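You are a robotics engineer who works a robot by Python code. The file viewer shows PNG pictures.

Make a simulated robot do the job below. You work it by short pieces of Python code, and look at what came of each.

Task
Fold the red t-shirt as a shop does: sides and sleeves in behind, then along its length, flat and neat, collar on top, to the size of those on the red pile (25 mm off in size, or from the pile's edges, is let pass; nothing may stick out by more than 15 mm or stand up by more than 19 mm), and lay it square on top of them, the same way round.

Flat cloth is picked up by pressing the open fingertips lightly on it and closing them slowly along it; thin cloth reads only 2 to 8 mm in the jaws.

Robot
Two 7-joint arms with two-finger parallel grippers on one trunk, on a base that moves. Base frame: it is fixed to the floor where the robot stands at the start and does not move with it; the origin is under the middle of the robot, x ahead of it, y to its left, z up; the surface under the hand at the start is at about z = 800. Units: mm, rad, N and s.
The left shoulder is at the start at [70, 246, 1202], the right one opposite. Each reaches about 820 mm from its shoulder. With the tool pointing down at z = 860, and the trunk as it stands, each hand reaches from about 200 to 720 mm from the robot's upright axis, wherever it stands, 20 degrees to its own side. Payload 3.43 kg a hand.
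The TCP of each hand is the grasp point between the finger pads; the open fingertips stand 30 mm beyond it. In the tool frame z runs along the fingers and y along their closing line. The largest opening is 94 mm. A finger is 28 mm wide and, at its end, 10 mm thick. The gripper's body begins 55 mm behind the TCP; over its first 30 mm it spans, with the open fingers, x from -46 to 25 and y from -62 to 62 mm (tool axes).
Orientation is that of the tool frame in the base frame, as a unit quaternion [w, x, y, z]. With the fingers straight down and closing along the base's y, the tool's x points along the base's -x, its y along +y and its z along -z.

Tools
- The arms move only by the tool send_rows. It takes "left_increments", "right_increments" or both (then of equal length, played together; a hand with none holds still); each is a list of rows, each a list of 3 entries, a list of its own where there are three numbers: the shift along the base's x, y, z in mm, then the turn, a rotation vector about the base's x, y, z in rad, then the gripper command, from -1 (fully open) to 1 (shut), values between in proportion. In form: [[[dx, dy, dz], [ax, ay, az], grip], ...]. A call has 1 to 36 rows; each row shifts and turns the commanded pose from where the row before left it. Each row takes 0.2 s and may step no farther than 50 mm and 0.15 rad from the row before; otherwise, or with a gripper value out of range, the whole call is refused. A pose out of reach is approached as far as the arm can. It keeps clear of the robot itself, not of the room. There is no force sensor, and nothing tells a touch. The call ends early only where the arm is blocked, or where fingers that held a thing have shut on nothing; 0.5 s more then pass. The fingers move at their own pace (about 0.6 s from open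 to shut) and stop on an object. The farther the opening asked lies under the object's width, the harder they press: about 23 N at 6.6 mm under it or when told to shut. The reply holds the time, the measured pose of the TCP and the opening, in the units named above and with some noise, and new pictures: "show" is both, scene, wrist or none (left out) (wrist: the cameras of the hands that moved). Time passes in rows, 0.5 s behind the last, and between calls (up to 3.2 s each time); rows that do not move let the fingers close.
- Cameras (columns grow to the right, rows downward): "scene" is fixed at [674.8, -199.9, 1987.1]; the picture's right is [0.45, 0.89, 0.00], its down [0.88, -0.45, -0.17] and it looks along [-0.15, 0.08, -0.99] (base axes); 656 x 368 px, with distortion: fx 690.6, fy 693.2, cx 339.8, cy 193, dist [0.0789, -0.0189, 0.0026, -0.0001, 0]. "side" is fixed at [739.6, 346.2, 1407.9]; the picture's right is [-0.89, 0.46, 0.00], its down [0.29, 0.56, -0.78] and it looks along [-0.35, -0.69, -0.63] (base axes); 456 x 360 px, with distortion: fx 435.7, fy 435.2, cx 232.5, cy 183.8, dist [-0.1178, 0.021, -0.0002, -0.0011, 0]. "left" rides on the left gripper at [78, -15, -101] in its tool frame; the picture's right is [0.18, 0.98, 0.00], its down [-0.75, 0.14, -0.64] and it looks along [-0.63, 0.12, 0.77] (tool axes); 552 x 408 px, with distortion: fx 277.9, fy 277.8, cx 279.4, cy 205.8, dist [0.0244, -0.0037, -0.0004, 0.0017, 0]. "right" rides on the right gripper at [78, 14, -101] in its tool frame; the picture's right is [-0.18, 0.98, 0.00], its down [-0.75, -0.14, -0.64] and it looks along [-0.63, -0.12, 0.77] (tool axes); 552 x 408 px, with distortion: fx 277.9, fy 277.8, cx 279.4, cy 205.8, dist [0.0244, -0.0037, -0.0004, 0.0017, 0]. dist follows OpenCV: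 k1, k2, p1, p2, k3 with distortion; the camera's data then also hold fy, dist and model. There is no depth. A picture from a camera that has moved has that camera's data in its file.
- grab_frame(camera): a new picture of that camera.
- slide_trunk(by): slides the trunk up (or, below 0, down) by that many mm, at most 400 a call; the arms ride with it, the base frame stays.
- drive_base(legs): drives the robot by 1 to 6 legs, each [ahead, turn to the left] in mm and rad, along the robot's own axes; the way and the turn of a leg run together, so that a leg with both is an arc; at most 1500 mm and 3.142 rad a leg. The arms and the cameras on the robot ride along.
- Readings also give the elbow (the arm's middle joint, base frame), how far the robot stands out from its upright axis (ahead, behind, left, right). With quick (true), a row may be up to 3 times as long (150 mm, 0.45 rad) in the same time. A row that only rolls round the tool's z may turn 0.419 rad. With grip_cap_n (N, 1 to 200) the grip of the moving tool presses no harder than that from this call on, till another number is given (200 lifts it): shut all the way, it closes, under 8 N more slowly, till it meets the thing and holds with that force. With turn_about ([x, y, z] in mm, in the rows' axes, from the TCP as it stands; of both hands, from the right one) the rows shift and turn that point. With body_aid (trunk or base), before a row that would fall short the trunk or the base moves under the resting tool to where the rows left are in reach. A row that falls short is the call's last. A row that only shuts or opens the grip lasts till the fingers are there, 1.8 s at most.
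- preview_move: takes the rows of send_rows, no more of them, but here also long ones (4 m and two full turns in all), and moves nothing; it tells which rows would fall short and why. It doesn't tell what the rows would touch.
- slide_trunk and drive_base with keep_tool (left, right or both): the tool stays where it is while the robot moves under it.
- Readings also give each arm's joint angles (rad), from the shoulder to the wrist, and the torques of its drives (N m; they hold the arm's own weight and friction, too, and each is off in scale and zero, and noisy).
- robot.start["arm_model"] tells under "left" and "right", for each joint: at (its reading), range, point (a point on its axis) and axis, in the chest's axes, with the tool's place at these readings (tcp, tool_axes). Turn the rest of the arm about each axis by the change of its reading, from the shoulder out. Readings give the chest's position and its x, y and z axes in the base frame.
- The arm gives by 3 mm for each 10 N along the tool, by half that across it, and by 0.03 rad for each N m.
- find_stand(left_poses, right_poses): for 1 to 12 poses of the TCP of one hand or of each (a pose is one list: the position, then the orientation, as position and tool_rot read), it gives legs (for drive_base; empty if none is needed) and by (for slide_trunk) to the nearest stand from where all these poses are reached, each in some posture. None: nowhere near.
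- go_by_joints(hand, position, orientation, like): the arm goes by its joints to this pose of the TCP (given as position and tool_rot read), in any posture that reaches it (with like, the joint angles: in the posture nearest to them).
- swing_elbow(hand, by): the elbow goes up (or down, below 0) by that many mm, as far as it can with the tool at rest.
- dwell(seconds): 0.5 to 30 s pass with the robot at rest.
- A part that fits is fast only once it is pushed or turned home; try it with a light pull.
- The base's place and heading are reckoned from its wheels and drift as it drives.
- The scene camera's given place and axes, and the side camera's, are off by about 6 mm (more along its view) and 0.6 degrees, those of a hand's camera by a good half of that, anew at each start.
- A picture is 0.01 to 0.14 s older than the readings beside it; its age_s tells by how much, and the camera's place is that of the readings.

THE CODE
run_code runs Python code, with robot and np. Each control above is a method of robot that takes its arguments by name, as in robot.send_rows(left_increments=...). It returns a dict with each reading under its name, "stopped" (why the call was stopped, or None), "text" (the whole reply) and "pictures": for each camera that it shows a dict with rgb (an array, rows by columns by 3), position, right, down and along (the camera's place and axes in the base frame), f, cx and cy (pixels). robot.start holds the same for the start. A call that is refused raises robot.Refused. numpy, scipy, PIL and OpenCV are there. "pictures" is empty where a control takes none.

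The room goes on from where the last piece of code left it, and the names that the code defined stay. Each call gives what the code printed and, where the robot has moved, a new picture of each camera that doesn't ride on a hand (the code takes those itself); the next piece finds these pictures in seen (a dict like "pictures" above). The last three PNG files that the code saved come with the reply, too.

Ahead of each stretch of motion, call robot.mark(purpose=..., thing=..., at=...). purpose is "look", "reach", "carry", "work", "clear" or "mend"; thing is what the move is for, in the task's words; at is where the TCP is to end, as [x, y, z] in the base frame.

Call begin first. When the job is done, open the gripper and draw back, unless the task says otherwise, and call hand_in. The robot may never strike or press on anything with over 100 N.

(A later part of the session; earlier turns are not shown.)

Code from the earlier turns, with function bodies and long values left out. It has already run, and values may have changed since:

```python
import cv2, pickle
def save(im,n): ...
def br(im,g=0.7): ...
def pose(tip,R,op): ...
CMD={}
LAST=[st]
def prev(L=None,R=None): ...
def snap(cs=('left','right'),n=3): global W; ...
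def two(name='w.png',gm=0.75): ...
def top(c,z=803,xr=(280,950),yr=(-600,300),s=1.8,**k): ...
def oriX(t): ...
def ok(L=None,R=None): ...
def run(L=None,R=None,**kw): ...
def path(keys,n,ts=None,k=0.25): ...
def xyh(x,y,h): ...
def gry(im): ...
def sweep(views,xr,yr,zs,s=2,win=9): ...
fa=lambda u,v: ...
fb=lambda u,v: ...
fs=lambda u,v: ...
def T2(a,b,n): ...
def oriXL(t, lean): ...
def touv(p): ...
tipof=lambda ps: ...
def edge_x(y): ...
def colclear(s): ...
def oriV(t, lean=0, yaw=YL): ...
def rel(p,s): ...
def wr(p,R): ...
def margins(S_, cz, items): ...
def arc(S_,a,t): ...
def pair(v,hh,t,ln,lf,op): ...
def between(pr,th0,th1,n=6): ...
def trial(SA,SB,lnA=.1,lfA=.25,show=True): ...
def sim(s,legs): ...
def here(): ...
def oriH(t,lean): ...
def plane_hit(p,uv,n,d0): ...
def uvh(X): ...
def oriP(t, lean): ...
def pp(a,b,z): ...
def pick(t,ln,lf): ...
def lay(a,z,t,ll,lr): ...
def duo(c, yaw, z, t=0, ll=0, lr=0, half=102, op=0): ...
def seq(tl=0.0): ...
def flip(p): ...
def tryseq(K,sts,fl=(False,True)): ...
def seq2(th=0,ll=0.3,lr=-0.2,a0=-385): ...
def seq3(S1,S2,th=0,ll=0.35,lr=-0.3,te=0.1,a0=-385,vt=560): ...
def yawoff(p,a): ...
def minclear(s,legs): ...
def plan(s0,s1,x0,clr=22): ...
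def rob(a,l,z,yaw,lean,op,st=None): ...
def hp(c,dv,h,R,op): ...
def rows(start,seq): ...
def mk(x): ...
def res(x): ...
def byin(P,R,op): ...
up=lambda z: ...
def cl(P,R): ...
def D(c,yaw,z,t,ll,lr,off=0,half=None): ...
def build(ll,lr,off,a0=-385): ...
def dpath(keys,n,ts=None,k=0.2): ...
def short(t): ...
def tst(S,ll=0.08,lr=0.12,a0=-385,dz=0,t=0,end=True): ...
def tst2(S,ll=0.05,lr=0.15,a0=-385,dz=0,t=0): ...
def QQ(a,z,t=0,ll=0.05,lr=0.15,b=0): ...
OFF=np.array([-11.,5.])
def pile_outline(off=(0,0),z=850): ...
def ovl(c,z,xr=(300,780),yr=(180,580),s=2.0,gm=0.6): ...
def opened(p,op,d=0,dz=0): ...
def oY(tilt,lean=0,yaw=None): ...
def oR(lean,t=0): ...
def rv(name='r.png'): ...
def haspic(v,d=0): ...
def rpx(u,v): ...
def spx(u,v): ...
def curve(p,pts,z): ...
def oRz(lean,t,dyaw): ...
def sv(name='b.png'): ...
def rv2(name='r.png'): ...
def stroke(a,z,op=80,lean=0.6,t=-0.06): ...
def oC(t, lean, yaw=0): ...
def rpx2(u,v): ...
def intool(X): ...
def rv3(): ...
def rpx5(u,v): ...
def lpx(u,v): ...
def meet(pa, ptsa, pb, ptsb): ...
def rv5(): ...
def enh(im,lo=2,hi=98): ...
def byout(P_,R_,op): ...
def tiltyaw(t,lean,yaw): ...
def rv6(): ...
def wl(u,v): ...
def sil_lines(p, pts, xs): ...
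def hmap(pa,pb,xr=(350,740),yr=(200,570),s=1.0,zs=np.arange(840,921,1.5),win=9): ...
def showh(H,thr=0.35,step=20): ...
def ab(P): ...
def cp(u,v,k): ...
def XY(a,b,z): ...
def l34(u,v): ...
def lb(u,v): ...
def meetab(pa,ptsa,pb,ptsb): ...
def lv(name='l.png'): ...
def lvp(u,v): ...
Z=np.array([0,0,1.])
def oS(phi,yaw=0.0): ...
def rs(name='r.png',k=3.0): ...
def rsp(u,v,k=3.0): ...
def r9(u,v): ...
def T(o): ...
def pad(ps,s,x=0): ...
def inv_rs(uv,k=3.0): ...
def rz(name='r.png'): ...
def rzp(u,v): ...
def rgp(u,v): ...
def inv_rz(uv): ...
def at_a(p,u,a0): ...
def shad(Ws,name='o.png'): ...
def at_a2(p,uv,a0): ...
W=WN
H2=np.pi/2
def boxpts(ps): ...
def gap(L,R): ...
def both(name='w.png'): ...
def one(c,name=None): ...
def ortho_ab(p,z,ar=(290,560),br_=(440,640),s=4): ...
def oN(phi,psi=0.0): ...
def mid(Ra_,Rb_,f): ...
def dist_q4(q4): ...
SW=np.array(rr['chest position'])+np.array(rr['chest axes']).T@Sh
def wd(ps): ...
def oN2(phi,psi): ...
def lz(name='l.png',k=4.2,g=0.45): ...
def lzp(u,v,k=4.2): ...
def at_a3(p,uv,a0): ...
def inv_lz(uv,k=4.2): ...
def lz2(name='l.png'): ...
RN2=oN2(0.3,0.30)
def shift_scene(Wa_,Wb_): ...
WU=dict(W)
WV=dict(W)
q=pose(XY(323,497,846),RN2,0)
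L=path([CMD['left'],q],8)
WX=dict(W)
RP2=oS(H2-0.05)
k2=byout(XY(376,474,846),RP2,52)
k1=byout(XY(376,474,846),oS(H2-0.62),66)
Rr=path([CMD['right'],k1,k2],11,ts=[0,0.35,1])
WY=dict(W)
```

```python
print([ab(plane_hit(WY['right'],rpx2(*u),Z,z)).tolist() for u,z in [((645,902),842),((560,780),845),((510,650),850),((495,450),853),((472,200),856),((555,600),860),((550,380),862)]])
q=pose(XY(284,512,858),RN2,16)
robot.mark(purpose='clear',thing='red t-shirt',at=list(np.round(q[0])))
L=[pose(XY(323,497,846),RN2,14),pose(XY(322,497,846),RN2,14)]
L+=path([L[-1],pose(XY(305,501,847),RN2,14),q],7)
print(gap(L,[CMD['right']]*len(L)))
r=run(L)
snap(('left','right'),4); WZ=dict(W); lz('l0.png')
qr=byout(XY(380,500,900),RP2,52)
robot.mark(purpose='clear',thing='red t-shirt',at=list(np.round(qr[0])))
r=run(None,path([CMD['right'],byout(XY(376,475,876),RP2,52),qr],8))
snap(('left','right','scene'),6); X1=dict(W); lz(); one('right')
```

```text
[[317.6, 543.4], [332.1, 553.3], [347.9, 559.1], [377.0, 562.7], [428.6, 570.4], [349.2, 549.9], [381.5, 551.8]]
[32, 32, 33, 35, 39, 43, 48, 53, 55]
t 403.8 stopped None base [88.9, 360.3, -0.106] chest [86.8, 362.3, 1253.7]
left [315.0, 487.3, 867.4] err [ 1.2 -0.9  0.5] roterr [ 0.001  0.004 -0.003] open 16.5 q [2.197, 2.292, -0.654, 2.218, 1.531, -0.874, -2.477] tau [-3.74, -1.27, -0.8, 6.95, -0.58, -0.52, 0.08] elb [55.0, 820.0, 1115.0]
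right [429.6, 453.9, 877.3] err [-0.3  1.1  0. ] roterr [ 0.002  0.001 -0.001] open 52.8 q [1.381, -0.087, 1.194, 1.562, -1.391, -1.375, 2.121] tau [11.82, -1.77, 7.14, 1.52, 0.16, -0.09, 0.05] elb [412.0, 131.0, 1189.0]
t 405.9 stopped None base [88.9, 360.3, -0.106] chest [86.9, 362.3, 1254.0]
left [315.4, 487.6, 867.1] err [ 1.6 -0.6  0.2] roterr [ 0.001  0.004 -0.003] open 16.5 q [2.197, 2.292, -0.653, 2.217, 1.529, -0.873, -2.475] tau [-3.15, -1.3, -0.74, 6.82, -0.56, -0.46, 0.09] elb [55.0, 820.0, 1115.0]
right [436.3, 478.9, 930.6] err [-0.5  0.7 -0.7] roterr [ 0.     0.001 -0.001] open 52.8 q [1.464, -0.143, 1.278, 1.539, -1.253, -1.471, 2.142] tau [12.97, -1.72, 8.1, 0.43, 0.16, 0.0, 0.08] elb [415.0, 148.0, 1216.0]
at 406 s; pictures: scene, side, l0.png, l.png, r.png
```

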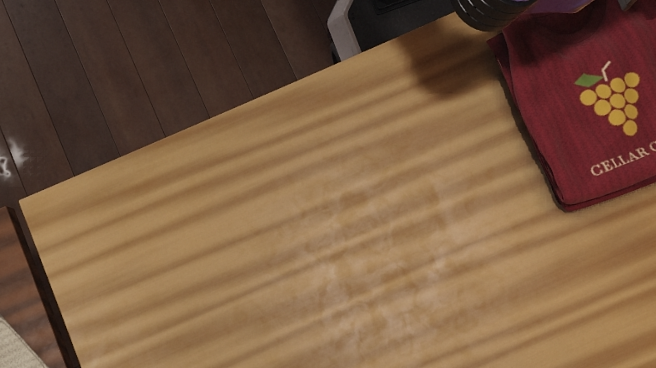

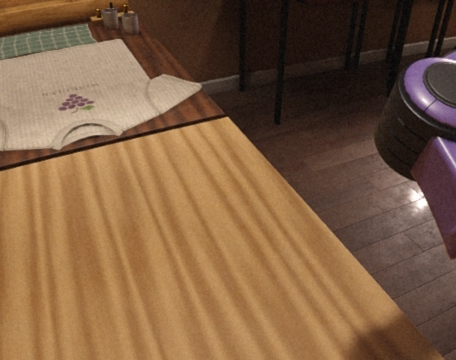

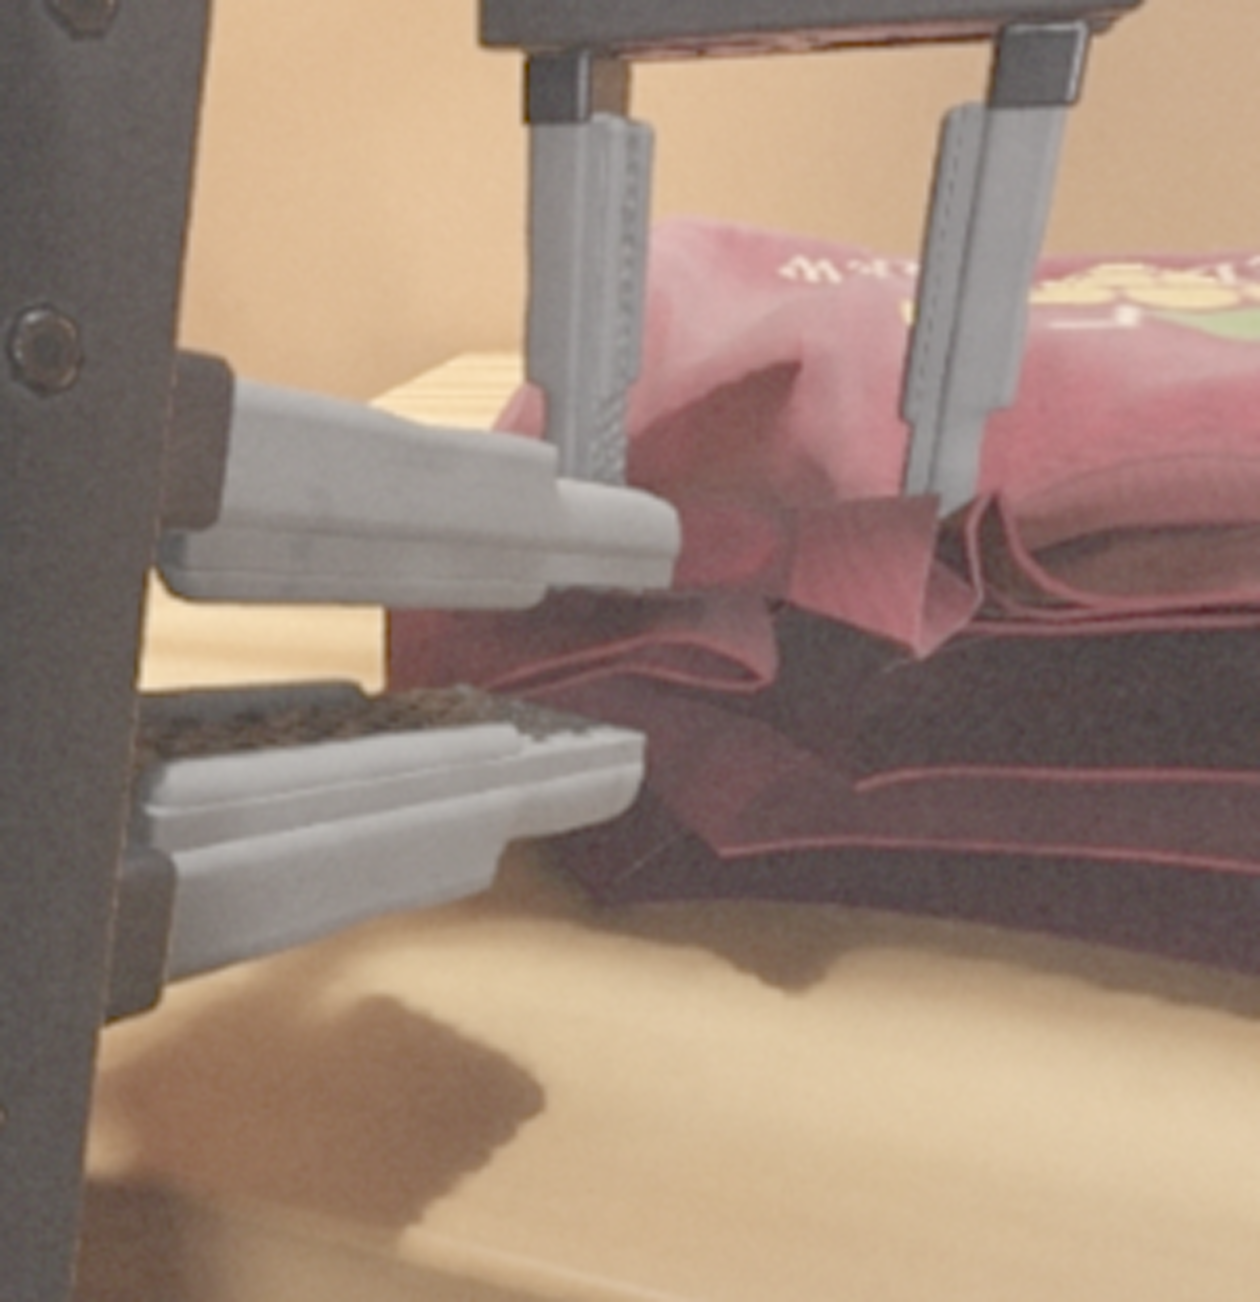

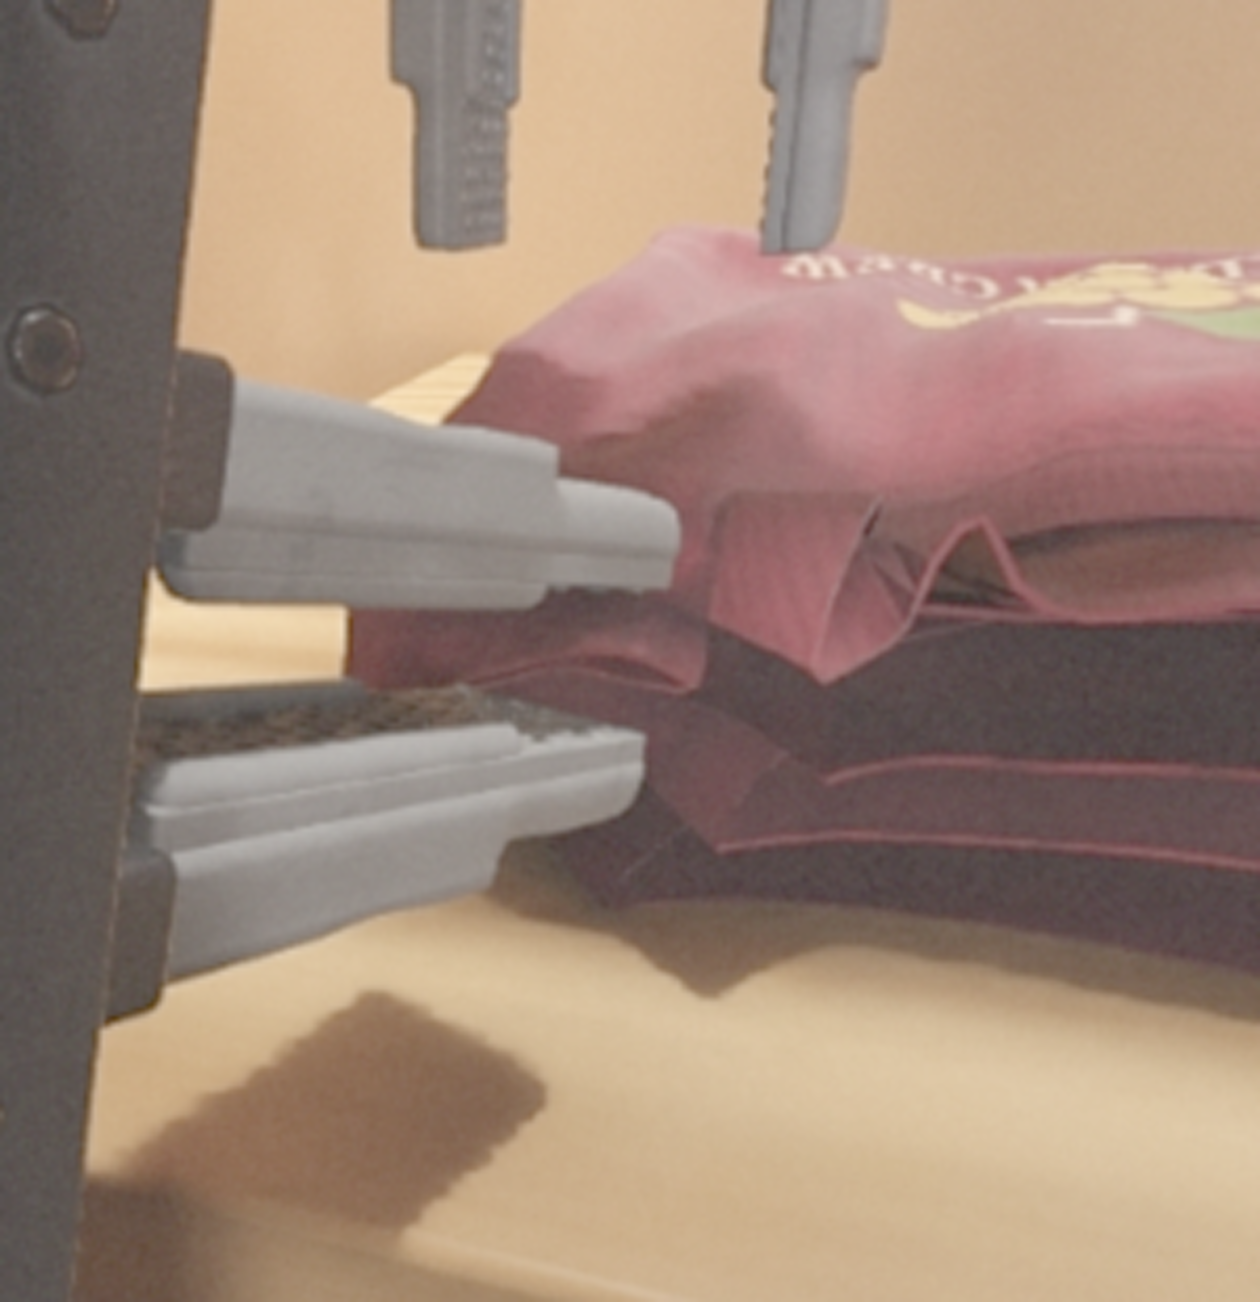

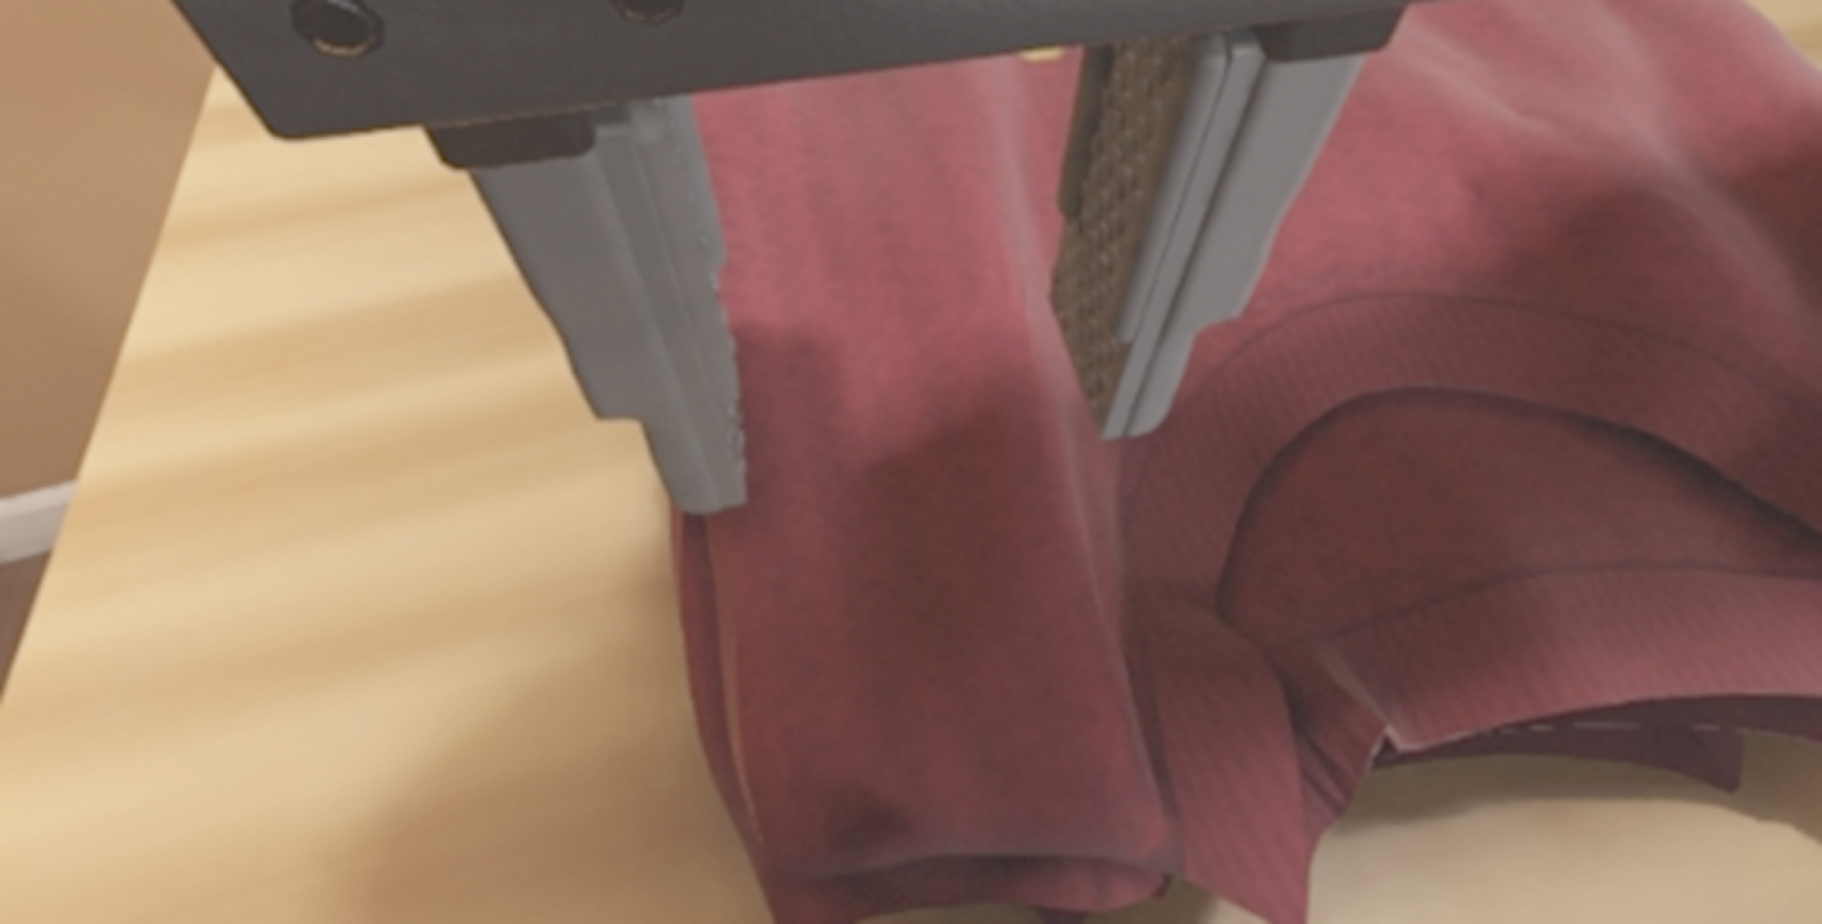

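```python
import inspect
snap(('left','right','scene','side'),4)
two('w.png'); sv('b.png')
save(cv2.resize(br(W['side']['rgb'],0.6),None,fx=2.5,fy=2.5,interpolation=cv2.INTER_CUBIC),'s.png')
```

```text
at 406 s; pictures: w.png, b.png, s.png
```

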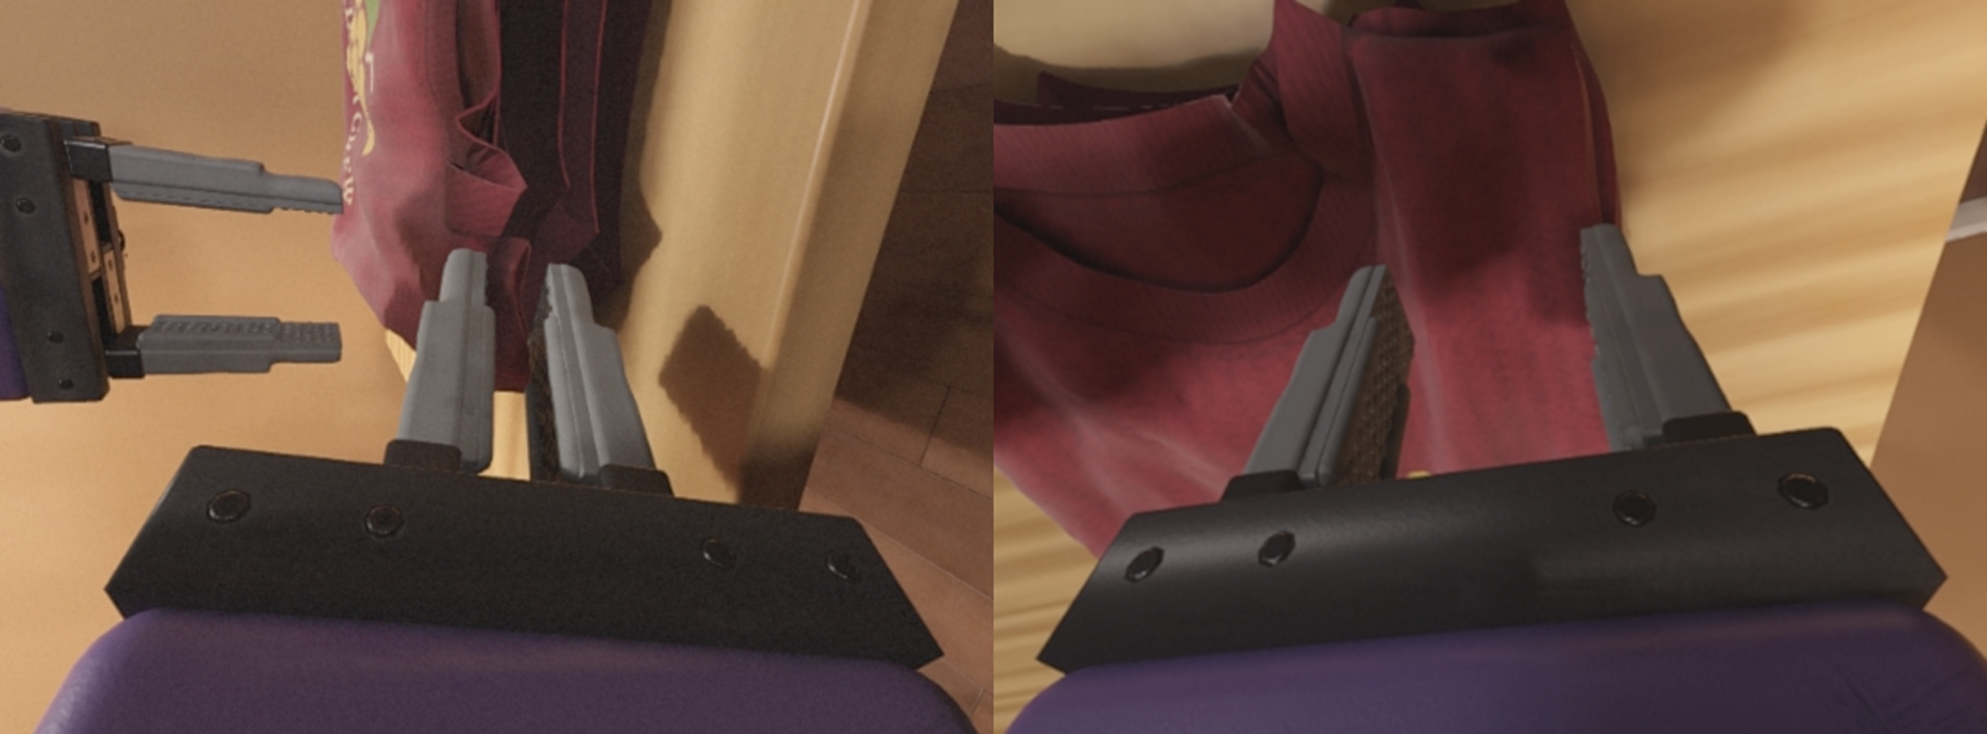

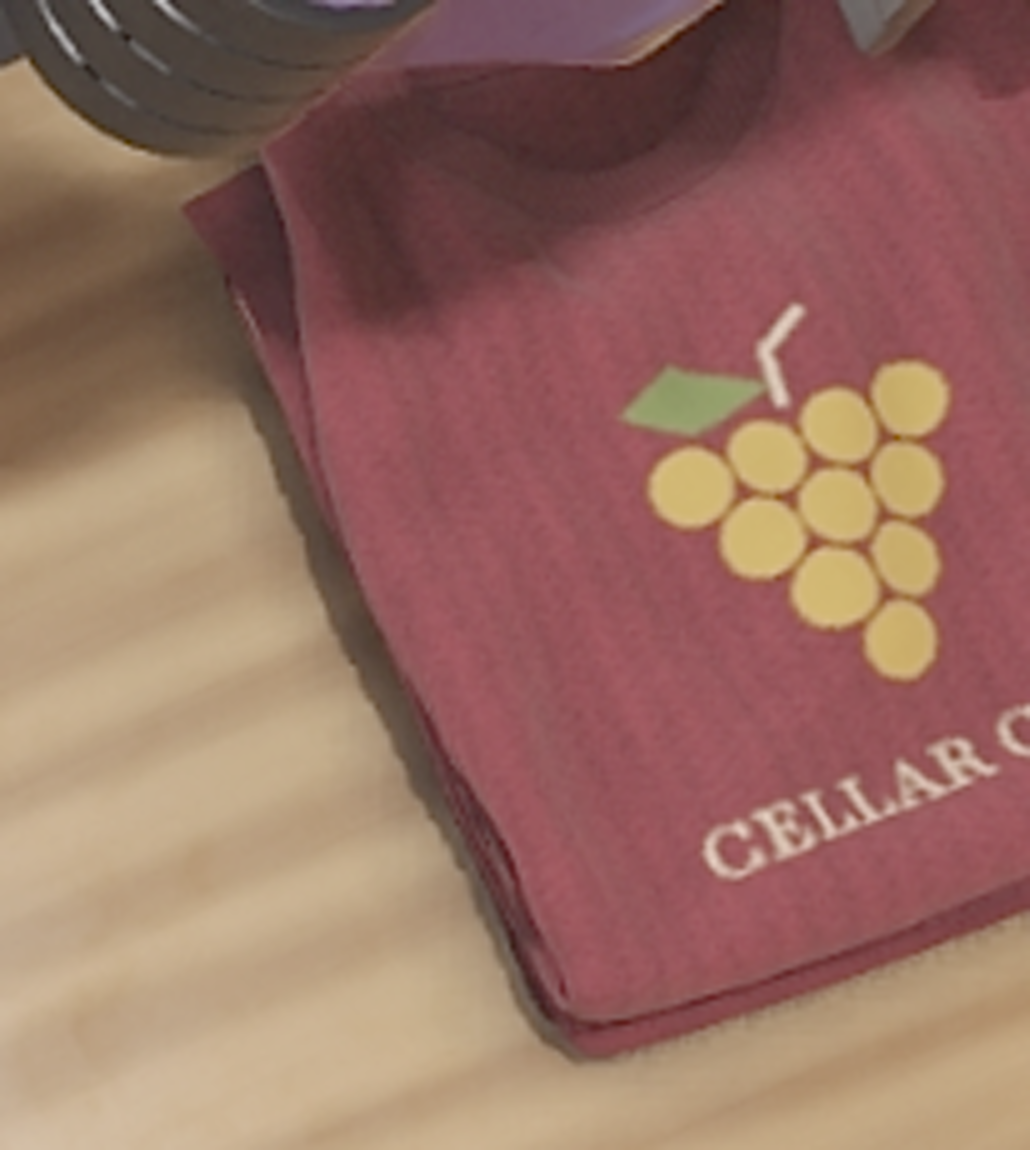

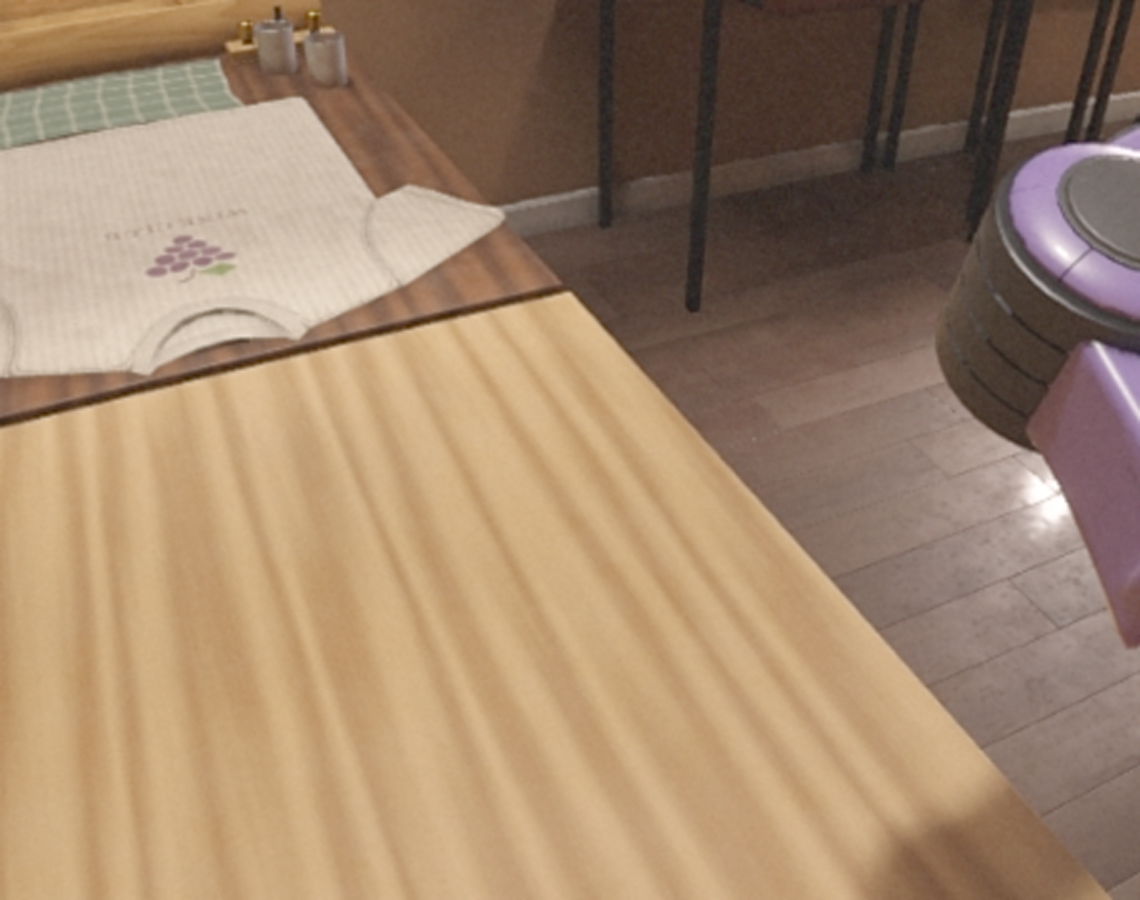

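```python
X2=dict(W)
save(ortho_ab(W['scene'],855,(290,690),(260,560),3),'a.png')
save(np.hstack([ortho_ab(W['right'],858,(290,460),(400,620),4)]),'r.png')
lz('l.png')
```

```text
at 406 s; pictures: a.png, r.png, l.png
```

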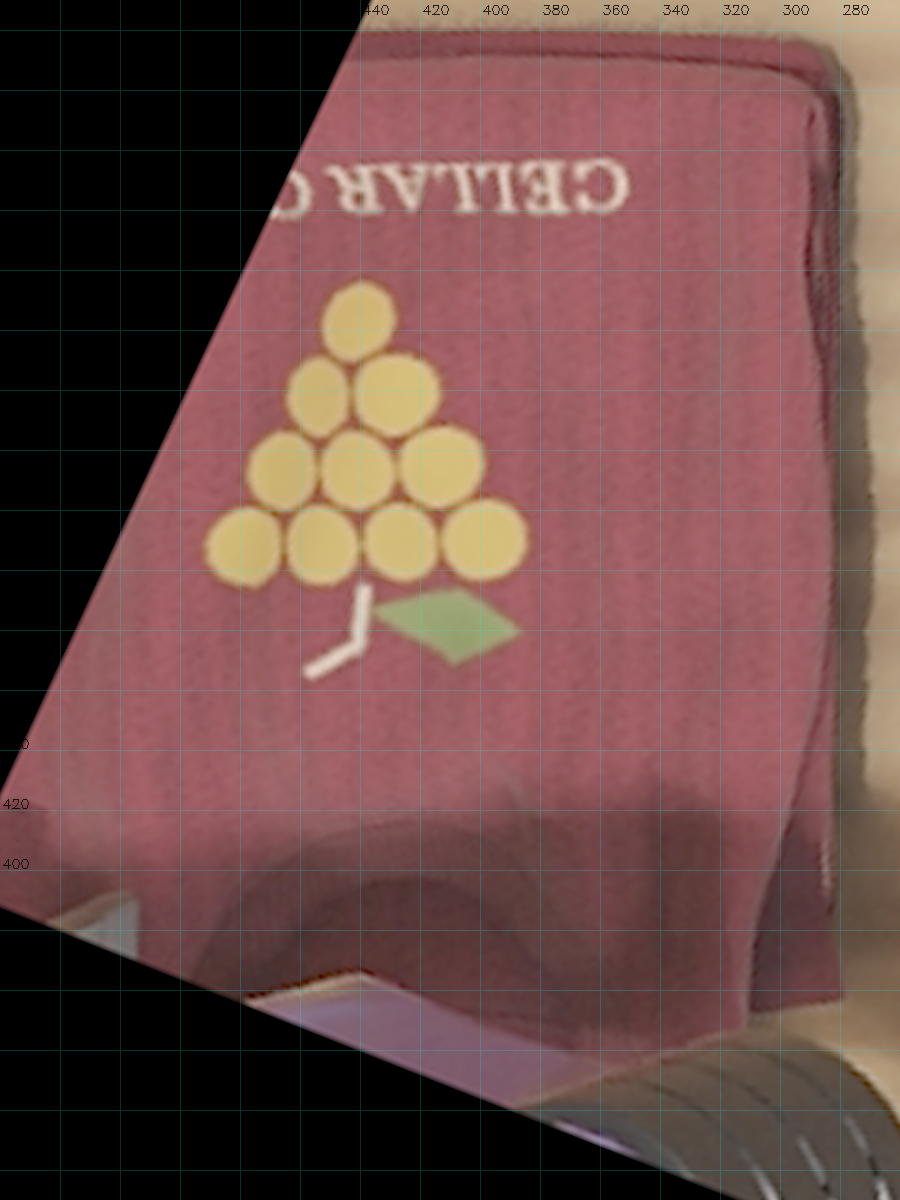

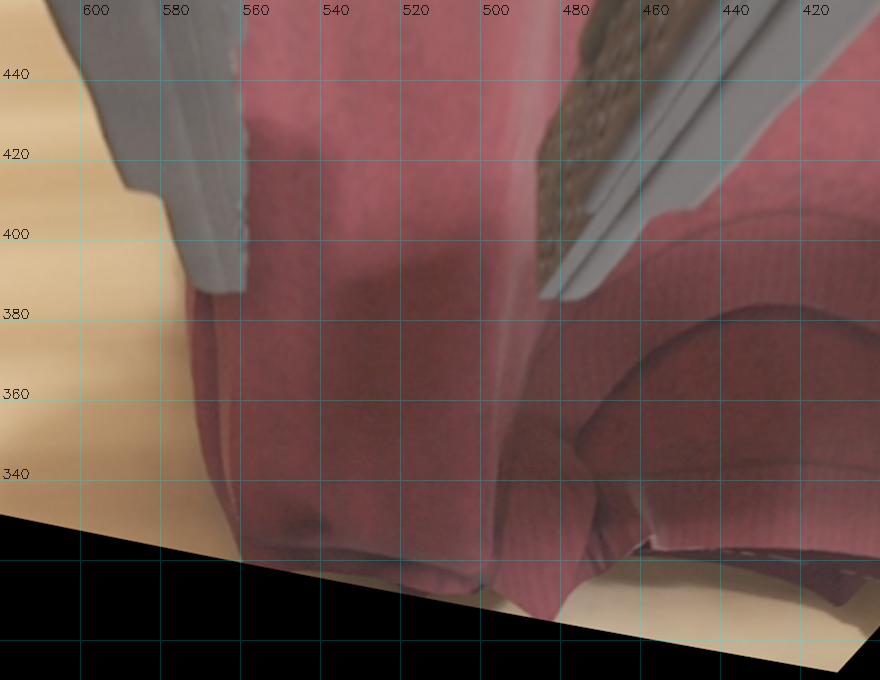

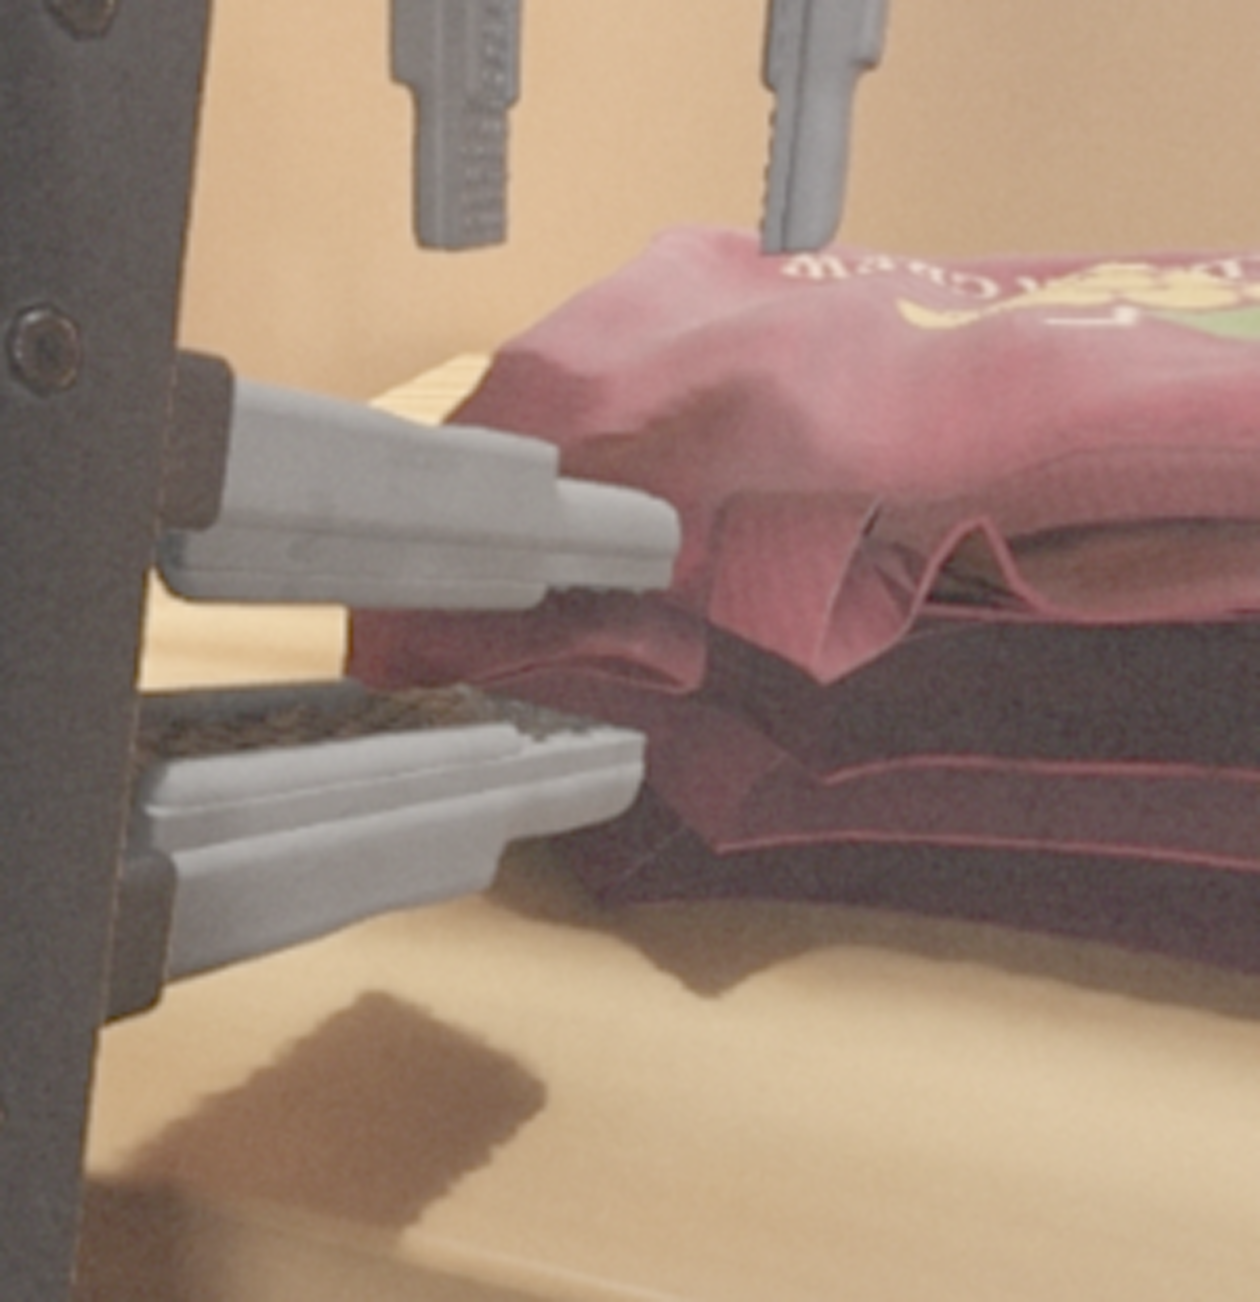

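```python
print(OFF, SW)
r=LAST[-1]
print({k:(np.round(v,2) if not isinstance(v,(str,dict,type(None))) else None) for k,v in r.items() if k not in('text','pictures')})
print(r['text'][:1800])
for psi in (0.3,0.45,0.6):
  for phi in (0.3,):
    k=[CMD['left'],pose(XY(282,440,858),oN2(phi,(0.3+psi)/2),16),pose(XY(284,372,856),oN2(phi,psi),16),pose(XY(345,345,850),oN2(phi,psi),16),pose(XY(345,320,865),oN2(phi,psi),16)]
    L=path(k,14); print(psi,phi,[wd(p) for p in L][::3],gap(L,[CMD['right']]*14)[::3]); prev(L)
save(ovl('scene',855),'o.png')
```

```text
[-11.   5.] [ 183.42435  599.94725 1253.52759]
{'stopped': None, 'clock': np.float64(405.9), 'left_position': array([315.4, 487.6, 867.1]), 'left_tool_rot': array([ 0.32, -0.44,  0.68, -0.5 ]), 'left_opening': np.float64(16.5), 'left_joint angles': array([ 2.2 ,  2.29, -0.65,  2.22,  1.53, -0.87, -2.48]), 'left_joint torques': array([-3.15, -1.3 , -0.74,  6.82, -0.56, -0.46,  0.09]), 'left_elbow': array([  55.,  820., 1115.]), 'right_position': array([436.3, 478.9, 930.6]), 'right_tool_rot': array([0.  , 0.06, 1.  , 0.02]), 'right_opening': np.float64(52.8), 'right_joint angles': array([ 1.46, -0.14,  1.28,  1.54, -1.25, -1.47,  2.14]), 'right_joint torques': array([12.97, -1.72,  8.1 ,  0.43,  0.16,  0.  ,  0.08]), 'right_elbow': array([ 415.,  148., 1216.]), "right joints allow a turn about the tool's z of": array([ 1.05, -5.24]), 'trunk travel left (down, up)': array([-834.,    6.]), 'robot x, y, heading': array([ 88.9 , 360.3 ,  -0.11]), 'stands out': array([420., 270., 530., 310.]), 'chest position': array([  86.9,  362.3, 1254. ]), 'chest axes': array([[ 0.99, -0.11, -0.  ],
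       [ 0.11,  0.99, -0.  ],
       [ 0.  ,  0.  ,  1.  ]])}
clock: 405.9
left_position: [315.4, 487.6, 867.1]
left_tool_rot: [0.323, -0.44, 0.675, -0.496]
left_opening: 16.5
left_joint angles: [2.197, 2.292, -0.653, 2.217, 1.529, -0.873, -2.475]
left_joint torques: [-3.15, -1.3, -0.74, 6.82, -0.56, -0.46, 0.09]
left_elbow: [55.0, 820.0, 1115.0]
right_position: [436.3, 478.9, 930.6]
right_tool_rot: [0.001, 0.057, 0.998, 0.025]
right_opening: 52.8
right_joint angles: [1.464, -0.143, 1.278, 1.539, -1.253, -1.471, 2.142]
right_joint torques: [12.97, -1.72, 8.1, 0.43, 0.16, 0.0, 0.08]
right_elbow: [415.0, 148.0, 1216.0]
right joints allow a turn about the tool's z of: [1.047, -5.236]
trunk travel left (down, up): [-834.0, 6.0]
robot x, y, heading: [88.9, 360.3, -0.106]
stands out: [420.0, 270.0, 530.0, 310.0]
chest position: [86.9, 362.3, 1254.0]
chest axes: [[0.994, -0.1098, -0.0001], [0.1098, 0.994, -0.0002], [0.0001, 0.0002, 1.0]]
0.3 0.3 [335, 348, 380, 401, 401] [82, 83, 97, 92, 100]
{'left_increments': (np.float64(33.0), np.float64(0.0))} left hand would fall short: row 8, 9, 10, 11, 12, 14 (row 8: joint 1, 2 at its end (1 is at the shoulder); short by 7.0 mm and 0.0 rad; another posture of the arm reaches the last pose; with body_aid the robot looks for a place from which the rows are in reach)
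0.45 0.3 [335, 344, 366, 387, 385] [82, 83, 90, 80, 87]
{'left_increments': (np.float64(33.0), np.float64(0.036))} left hand would fall short: row 10, 11, 12, 14 (row 10: joint 1, 2 at its end (1 is at the shoulder); short by 4.0 mm and 0.0 rad; another posture of the arm reaches the last pose; with body_aid the robot looks for a place from which the rows are in reach)
0.6 0.3 [335, 340, 355, 377, 374] [82, 82, 81, 70, 74]
{'left_increments': (np.float64(33.0), np.float64(0.073))} left hand would fall short: row 11, 13 (row 11: joint 1, 7 at its end (1 is at the shoulder); short by 9.0 mm and 0.0 rad; another posture of the arm reaches the last pose; with body_aid the robot looks for a place from which the rows are in reach)
at 406 s; pictures: scene, side, o.png
```

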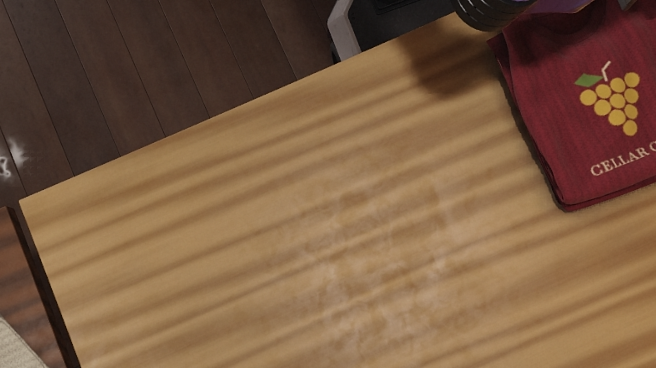

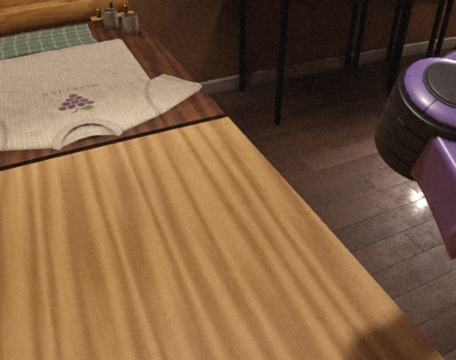

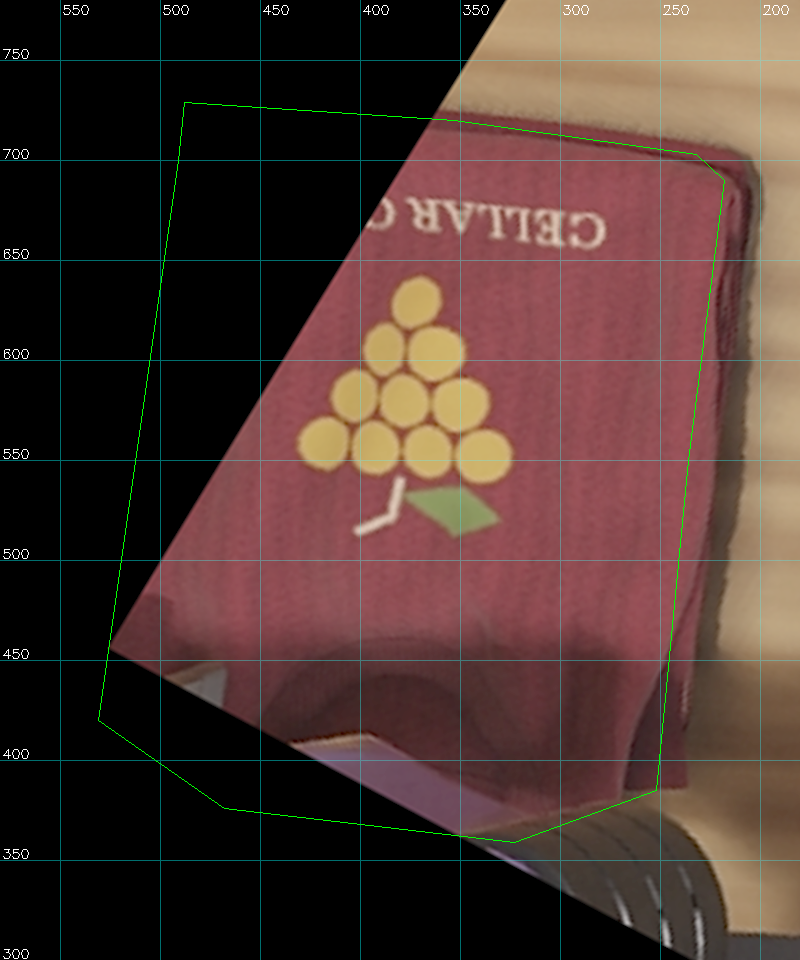

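```python
print(np.round((oS(0.5)*oN(0.5,-np.pi/2).inv()).magnitude(),4))
for psi,phi in ((-0.6,0.35),(-0.8,0.35),(-1.0,0.35)):
    RR=oN(phi,psi); f=RR.apply([0,0,1]); G=XY(343,345,850)
    S=G-62*np.r_[f[:2]/np.linalg.norm(f[:2]),0]+[0,0,8]
    k=[CMD['right'],pose(XY(372,430,915),oN(1.35,-1.52),35),pose(XY(340,320,905),oN(0.85,-1.25),20),pose(S+[0,0,12]-10*np.r_[f[:2],0],oN(phi+0.1,psi-0.1),18),pose(S,RR,18)]
    R=path(k,16,ts=[0,0.25,0.55,0.85,1]); R2=path([R[-1],pose(G,RR,18),pose(G+XY(0,-24,12),RR,18)],6)
    print(psi,ab(S),gap([CMD['left']]*16,R)[::3],min(boxpts(p)[:,2].min() for p in R+R2)); prev(None,R+R2)
```

```text
0.0
-0.6 [291.8 310. ] [85, 87, 141, 158, 118, 108] 820.9052054371758
{'right_increments': (np.float64(43.1), np.float64(0.217))} right hand would fall short: row 10, 11, 12, 13, 14, 15, 16, 17, 18, 19, 20, 21, 22 (row 10: joint 4, 5 at its end (1 is at the shoulder); short by 14.0 mm and 0.105 rad; another posture of the arm reaches the last pose; with body_aid the robot looks for a place from which the rows are in reach)
-0.8 [299.8 300.5] [85, 87, 139, 173, 155, 144] 820.9052054371759
{'right_increments': (np.float64(41.7), np.float64(0.18))} right hand would fall short: row 11, 12, 13, 14, 15, 16, 17, 18, 19, 20, 21, 22 (row 11: joint 3, 5 at its end (1 is at the shoulder); short by 7.0 mm and 0.035 rad; another posture of the arm reaches the last pose; with body_aid the robot looks for a place from which the rows are in reach)
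-1.0 [309.5 292.8] [85, 87, 137, 185, 191, 179] 820.9052054371758
{'right_increments': (np.float64(40.8), np.float64(0.179))} every row is in reach
at 406 s; pictures: scene, side
```

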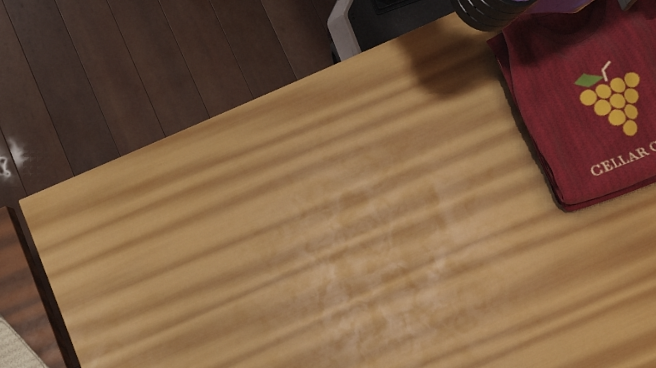

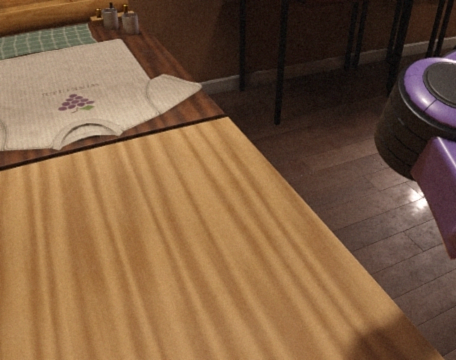

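```python
RRS=oN(0.35,-1.0); S=XY(298,290,858)
k=[CMD['right'],pose(XY(372,430,915),oN(1.30,-1.52),35),pose(XY(345,320,905),oN(0.85,-1.35),20),pose(XY(300,280,874),oN(0.47,-1.1),18),pose(S,RRS,18)]
R=path(k,17,ts=[0,0.25,0.55,0.85,1],k=0.15)
L=path([CMD['left'],pose(XY(290,520,882),RN2,6),pose(XY(325,533,890),RN2,0),pose(XY(348,535,884),RN2,0)],17,ts=[0,0.4,0.75,1])
print(gap(L,R))
robot.mark(purpose='mend',thing='red t-shirt',at=R[-1][0].tolist())
run(L,R); snap(('left','right','scene')); two('w.png'); sv('b.png')
```

```text
[84, 80, 80, 86, 93, 109, 131, 155, 175, 189, 197, 198, 199, 199, 197, 193, 191]
t 410.6 stopped None base [88.9, 360.3, -0.106] chest [86.8, 362.1, 1253.6]
left [380.9, 502.9, 893.1] err [ 0.9 -0.9  0.2] roterr [-0.     0.008 -0.004] open 0.0 q [2.248, 2.215, -0.503, 2.323, 1.772, -0.747, -2.63] tau [-1.39, -2.2, 0.99, 7.47, -0.51, -0.36, 0.07] elb [80.0, 835.0, 1117.0]
right [310.8, 233.5, 868.1] err [-0.2  0.9 -0.2] roterr [ 0.003 -0.    -0.   ] open 19.8 q [-0.674, 1.066, 2.532, 2.238, -2.679, 0.18, 1.272] tau [0.22, 4.49, 1.29, 7.54, 0.01, 0.81, 0.13] elb [25.0, -126.0, 1118.0]
at 411 s; pictures: scene, side, w.png, b.png
```

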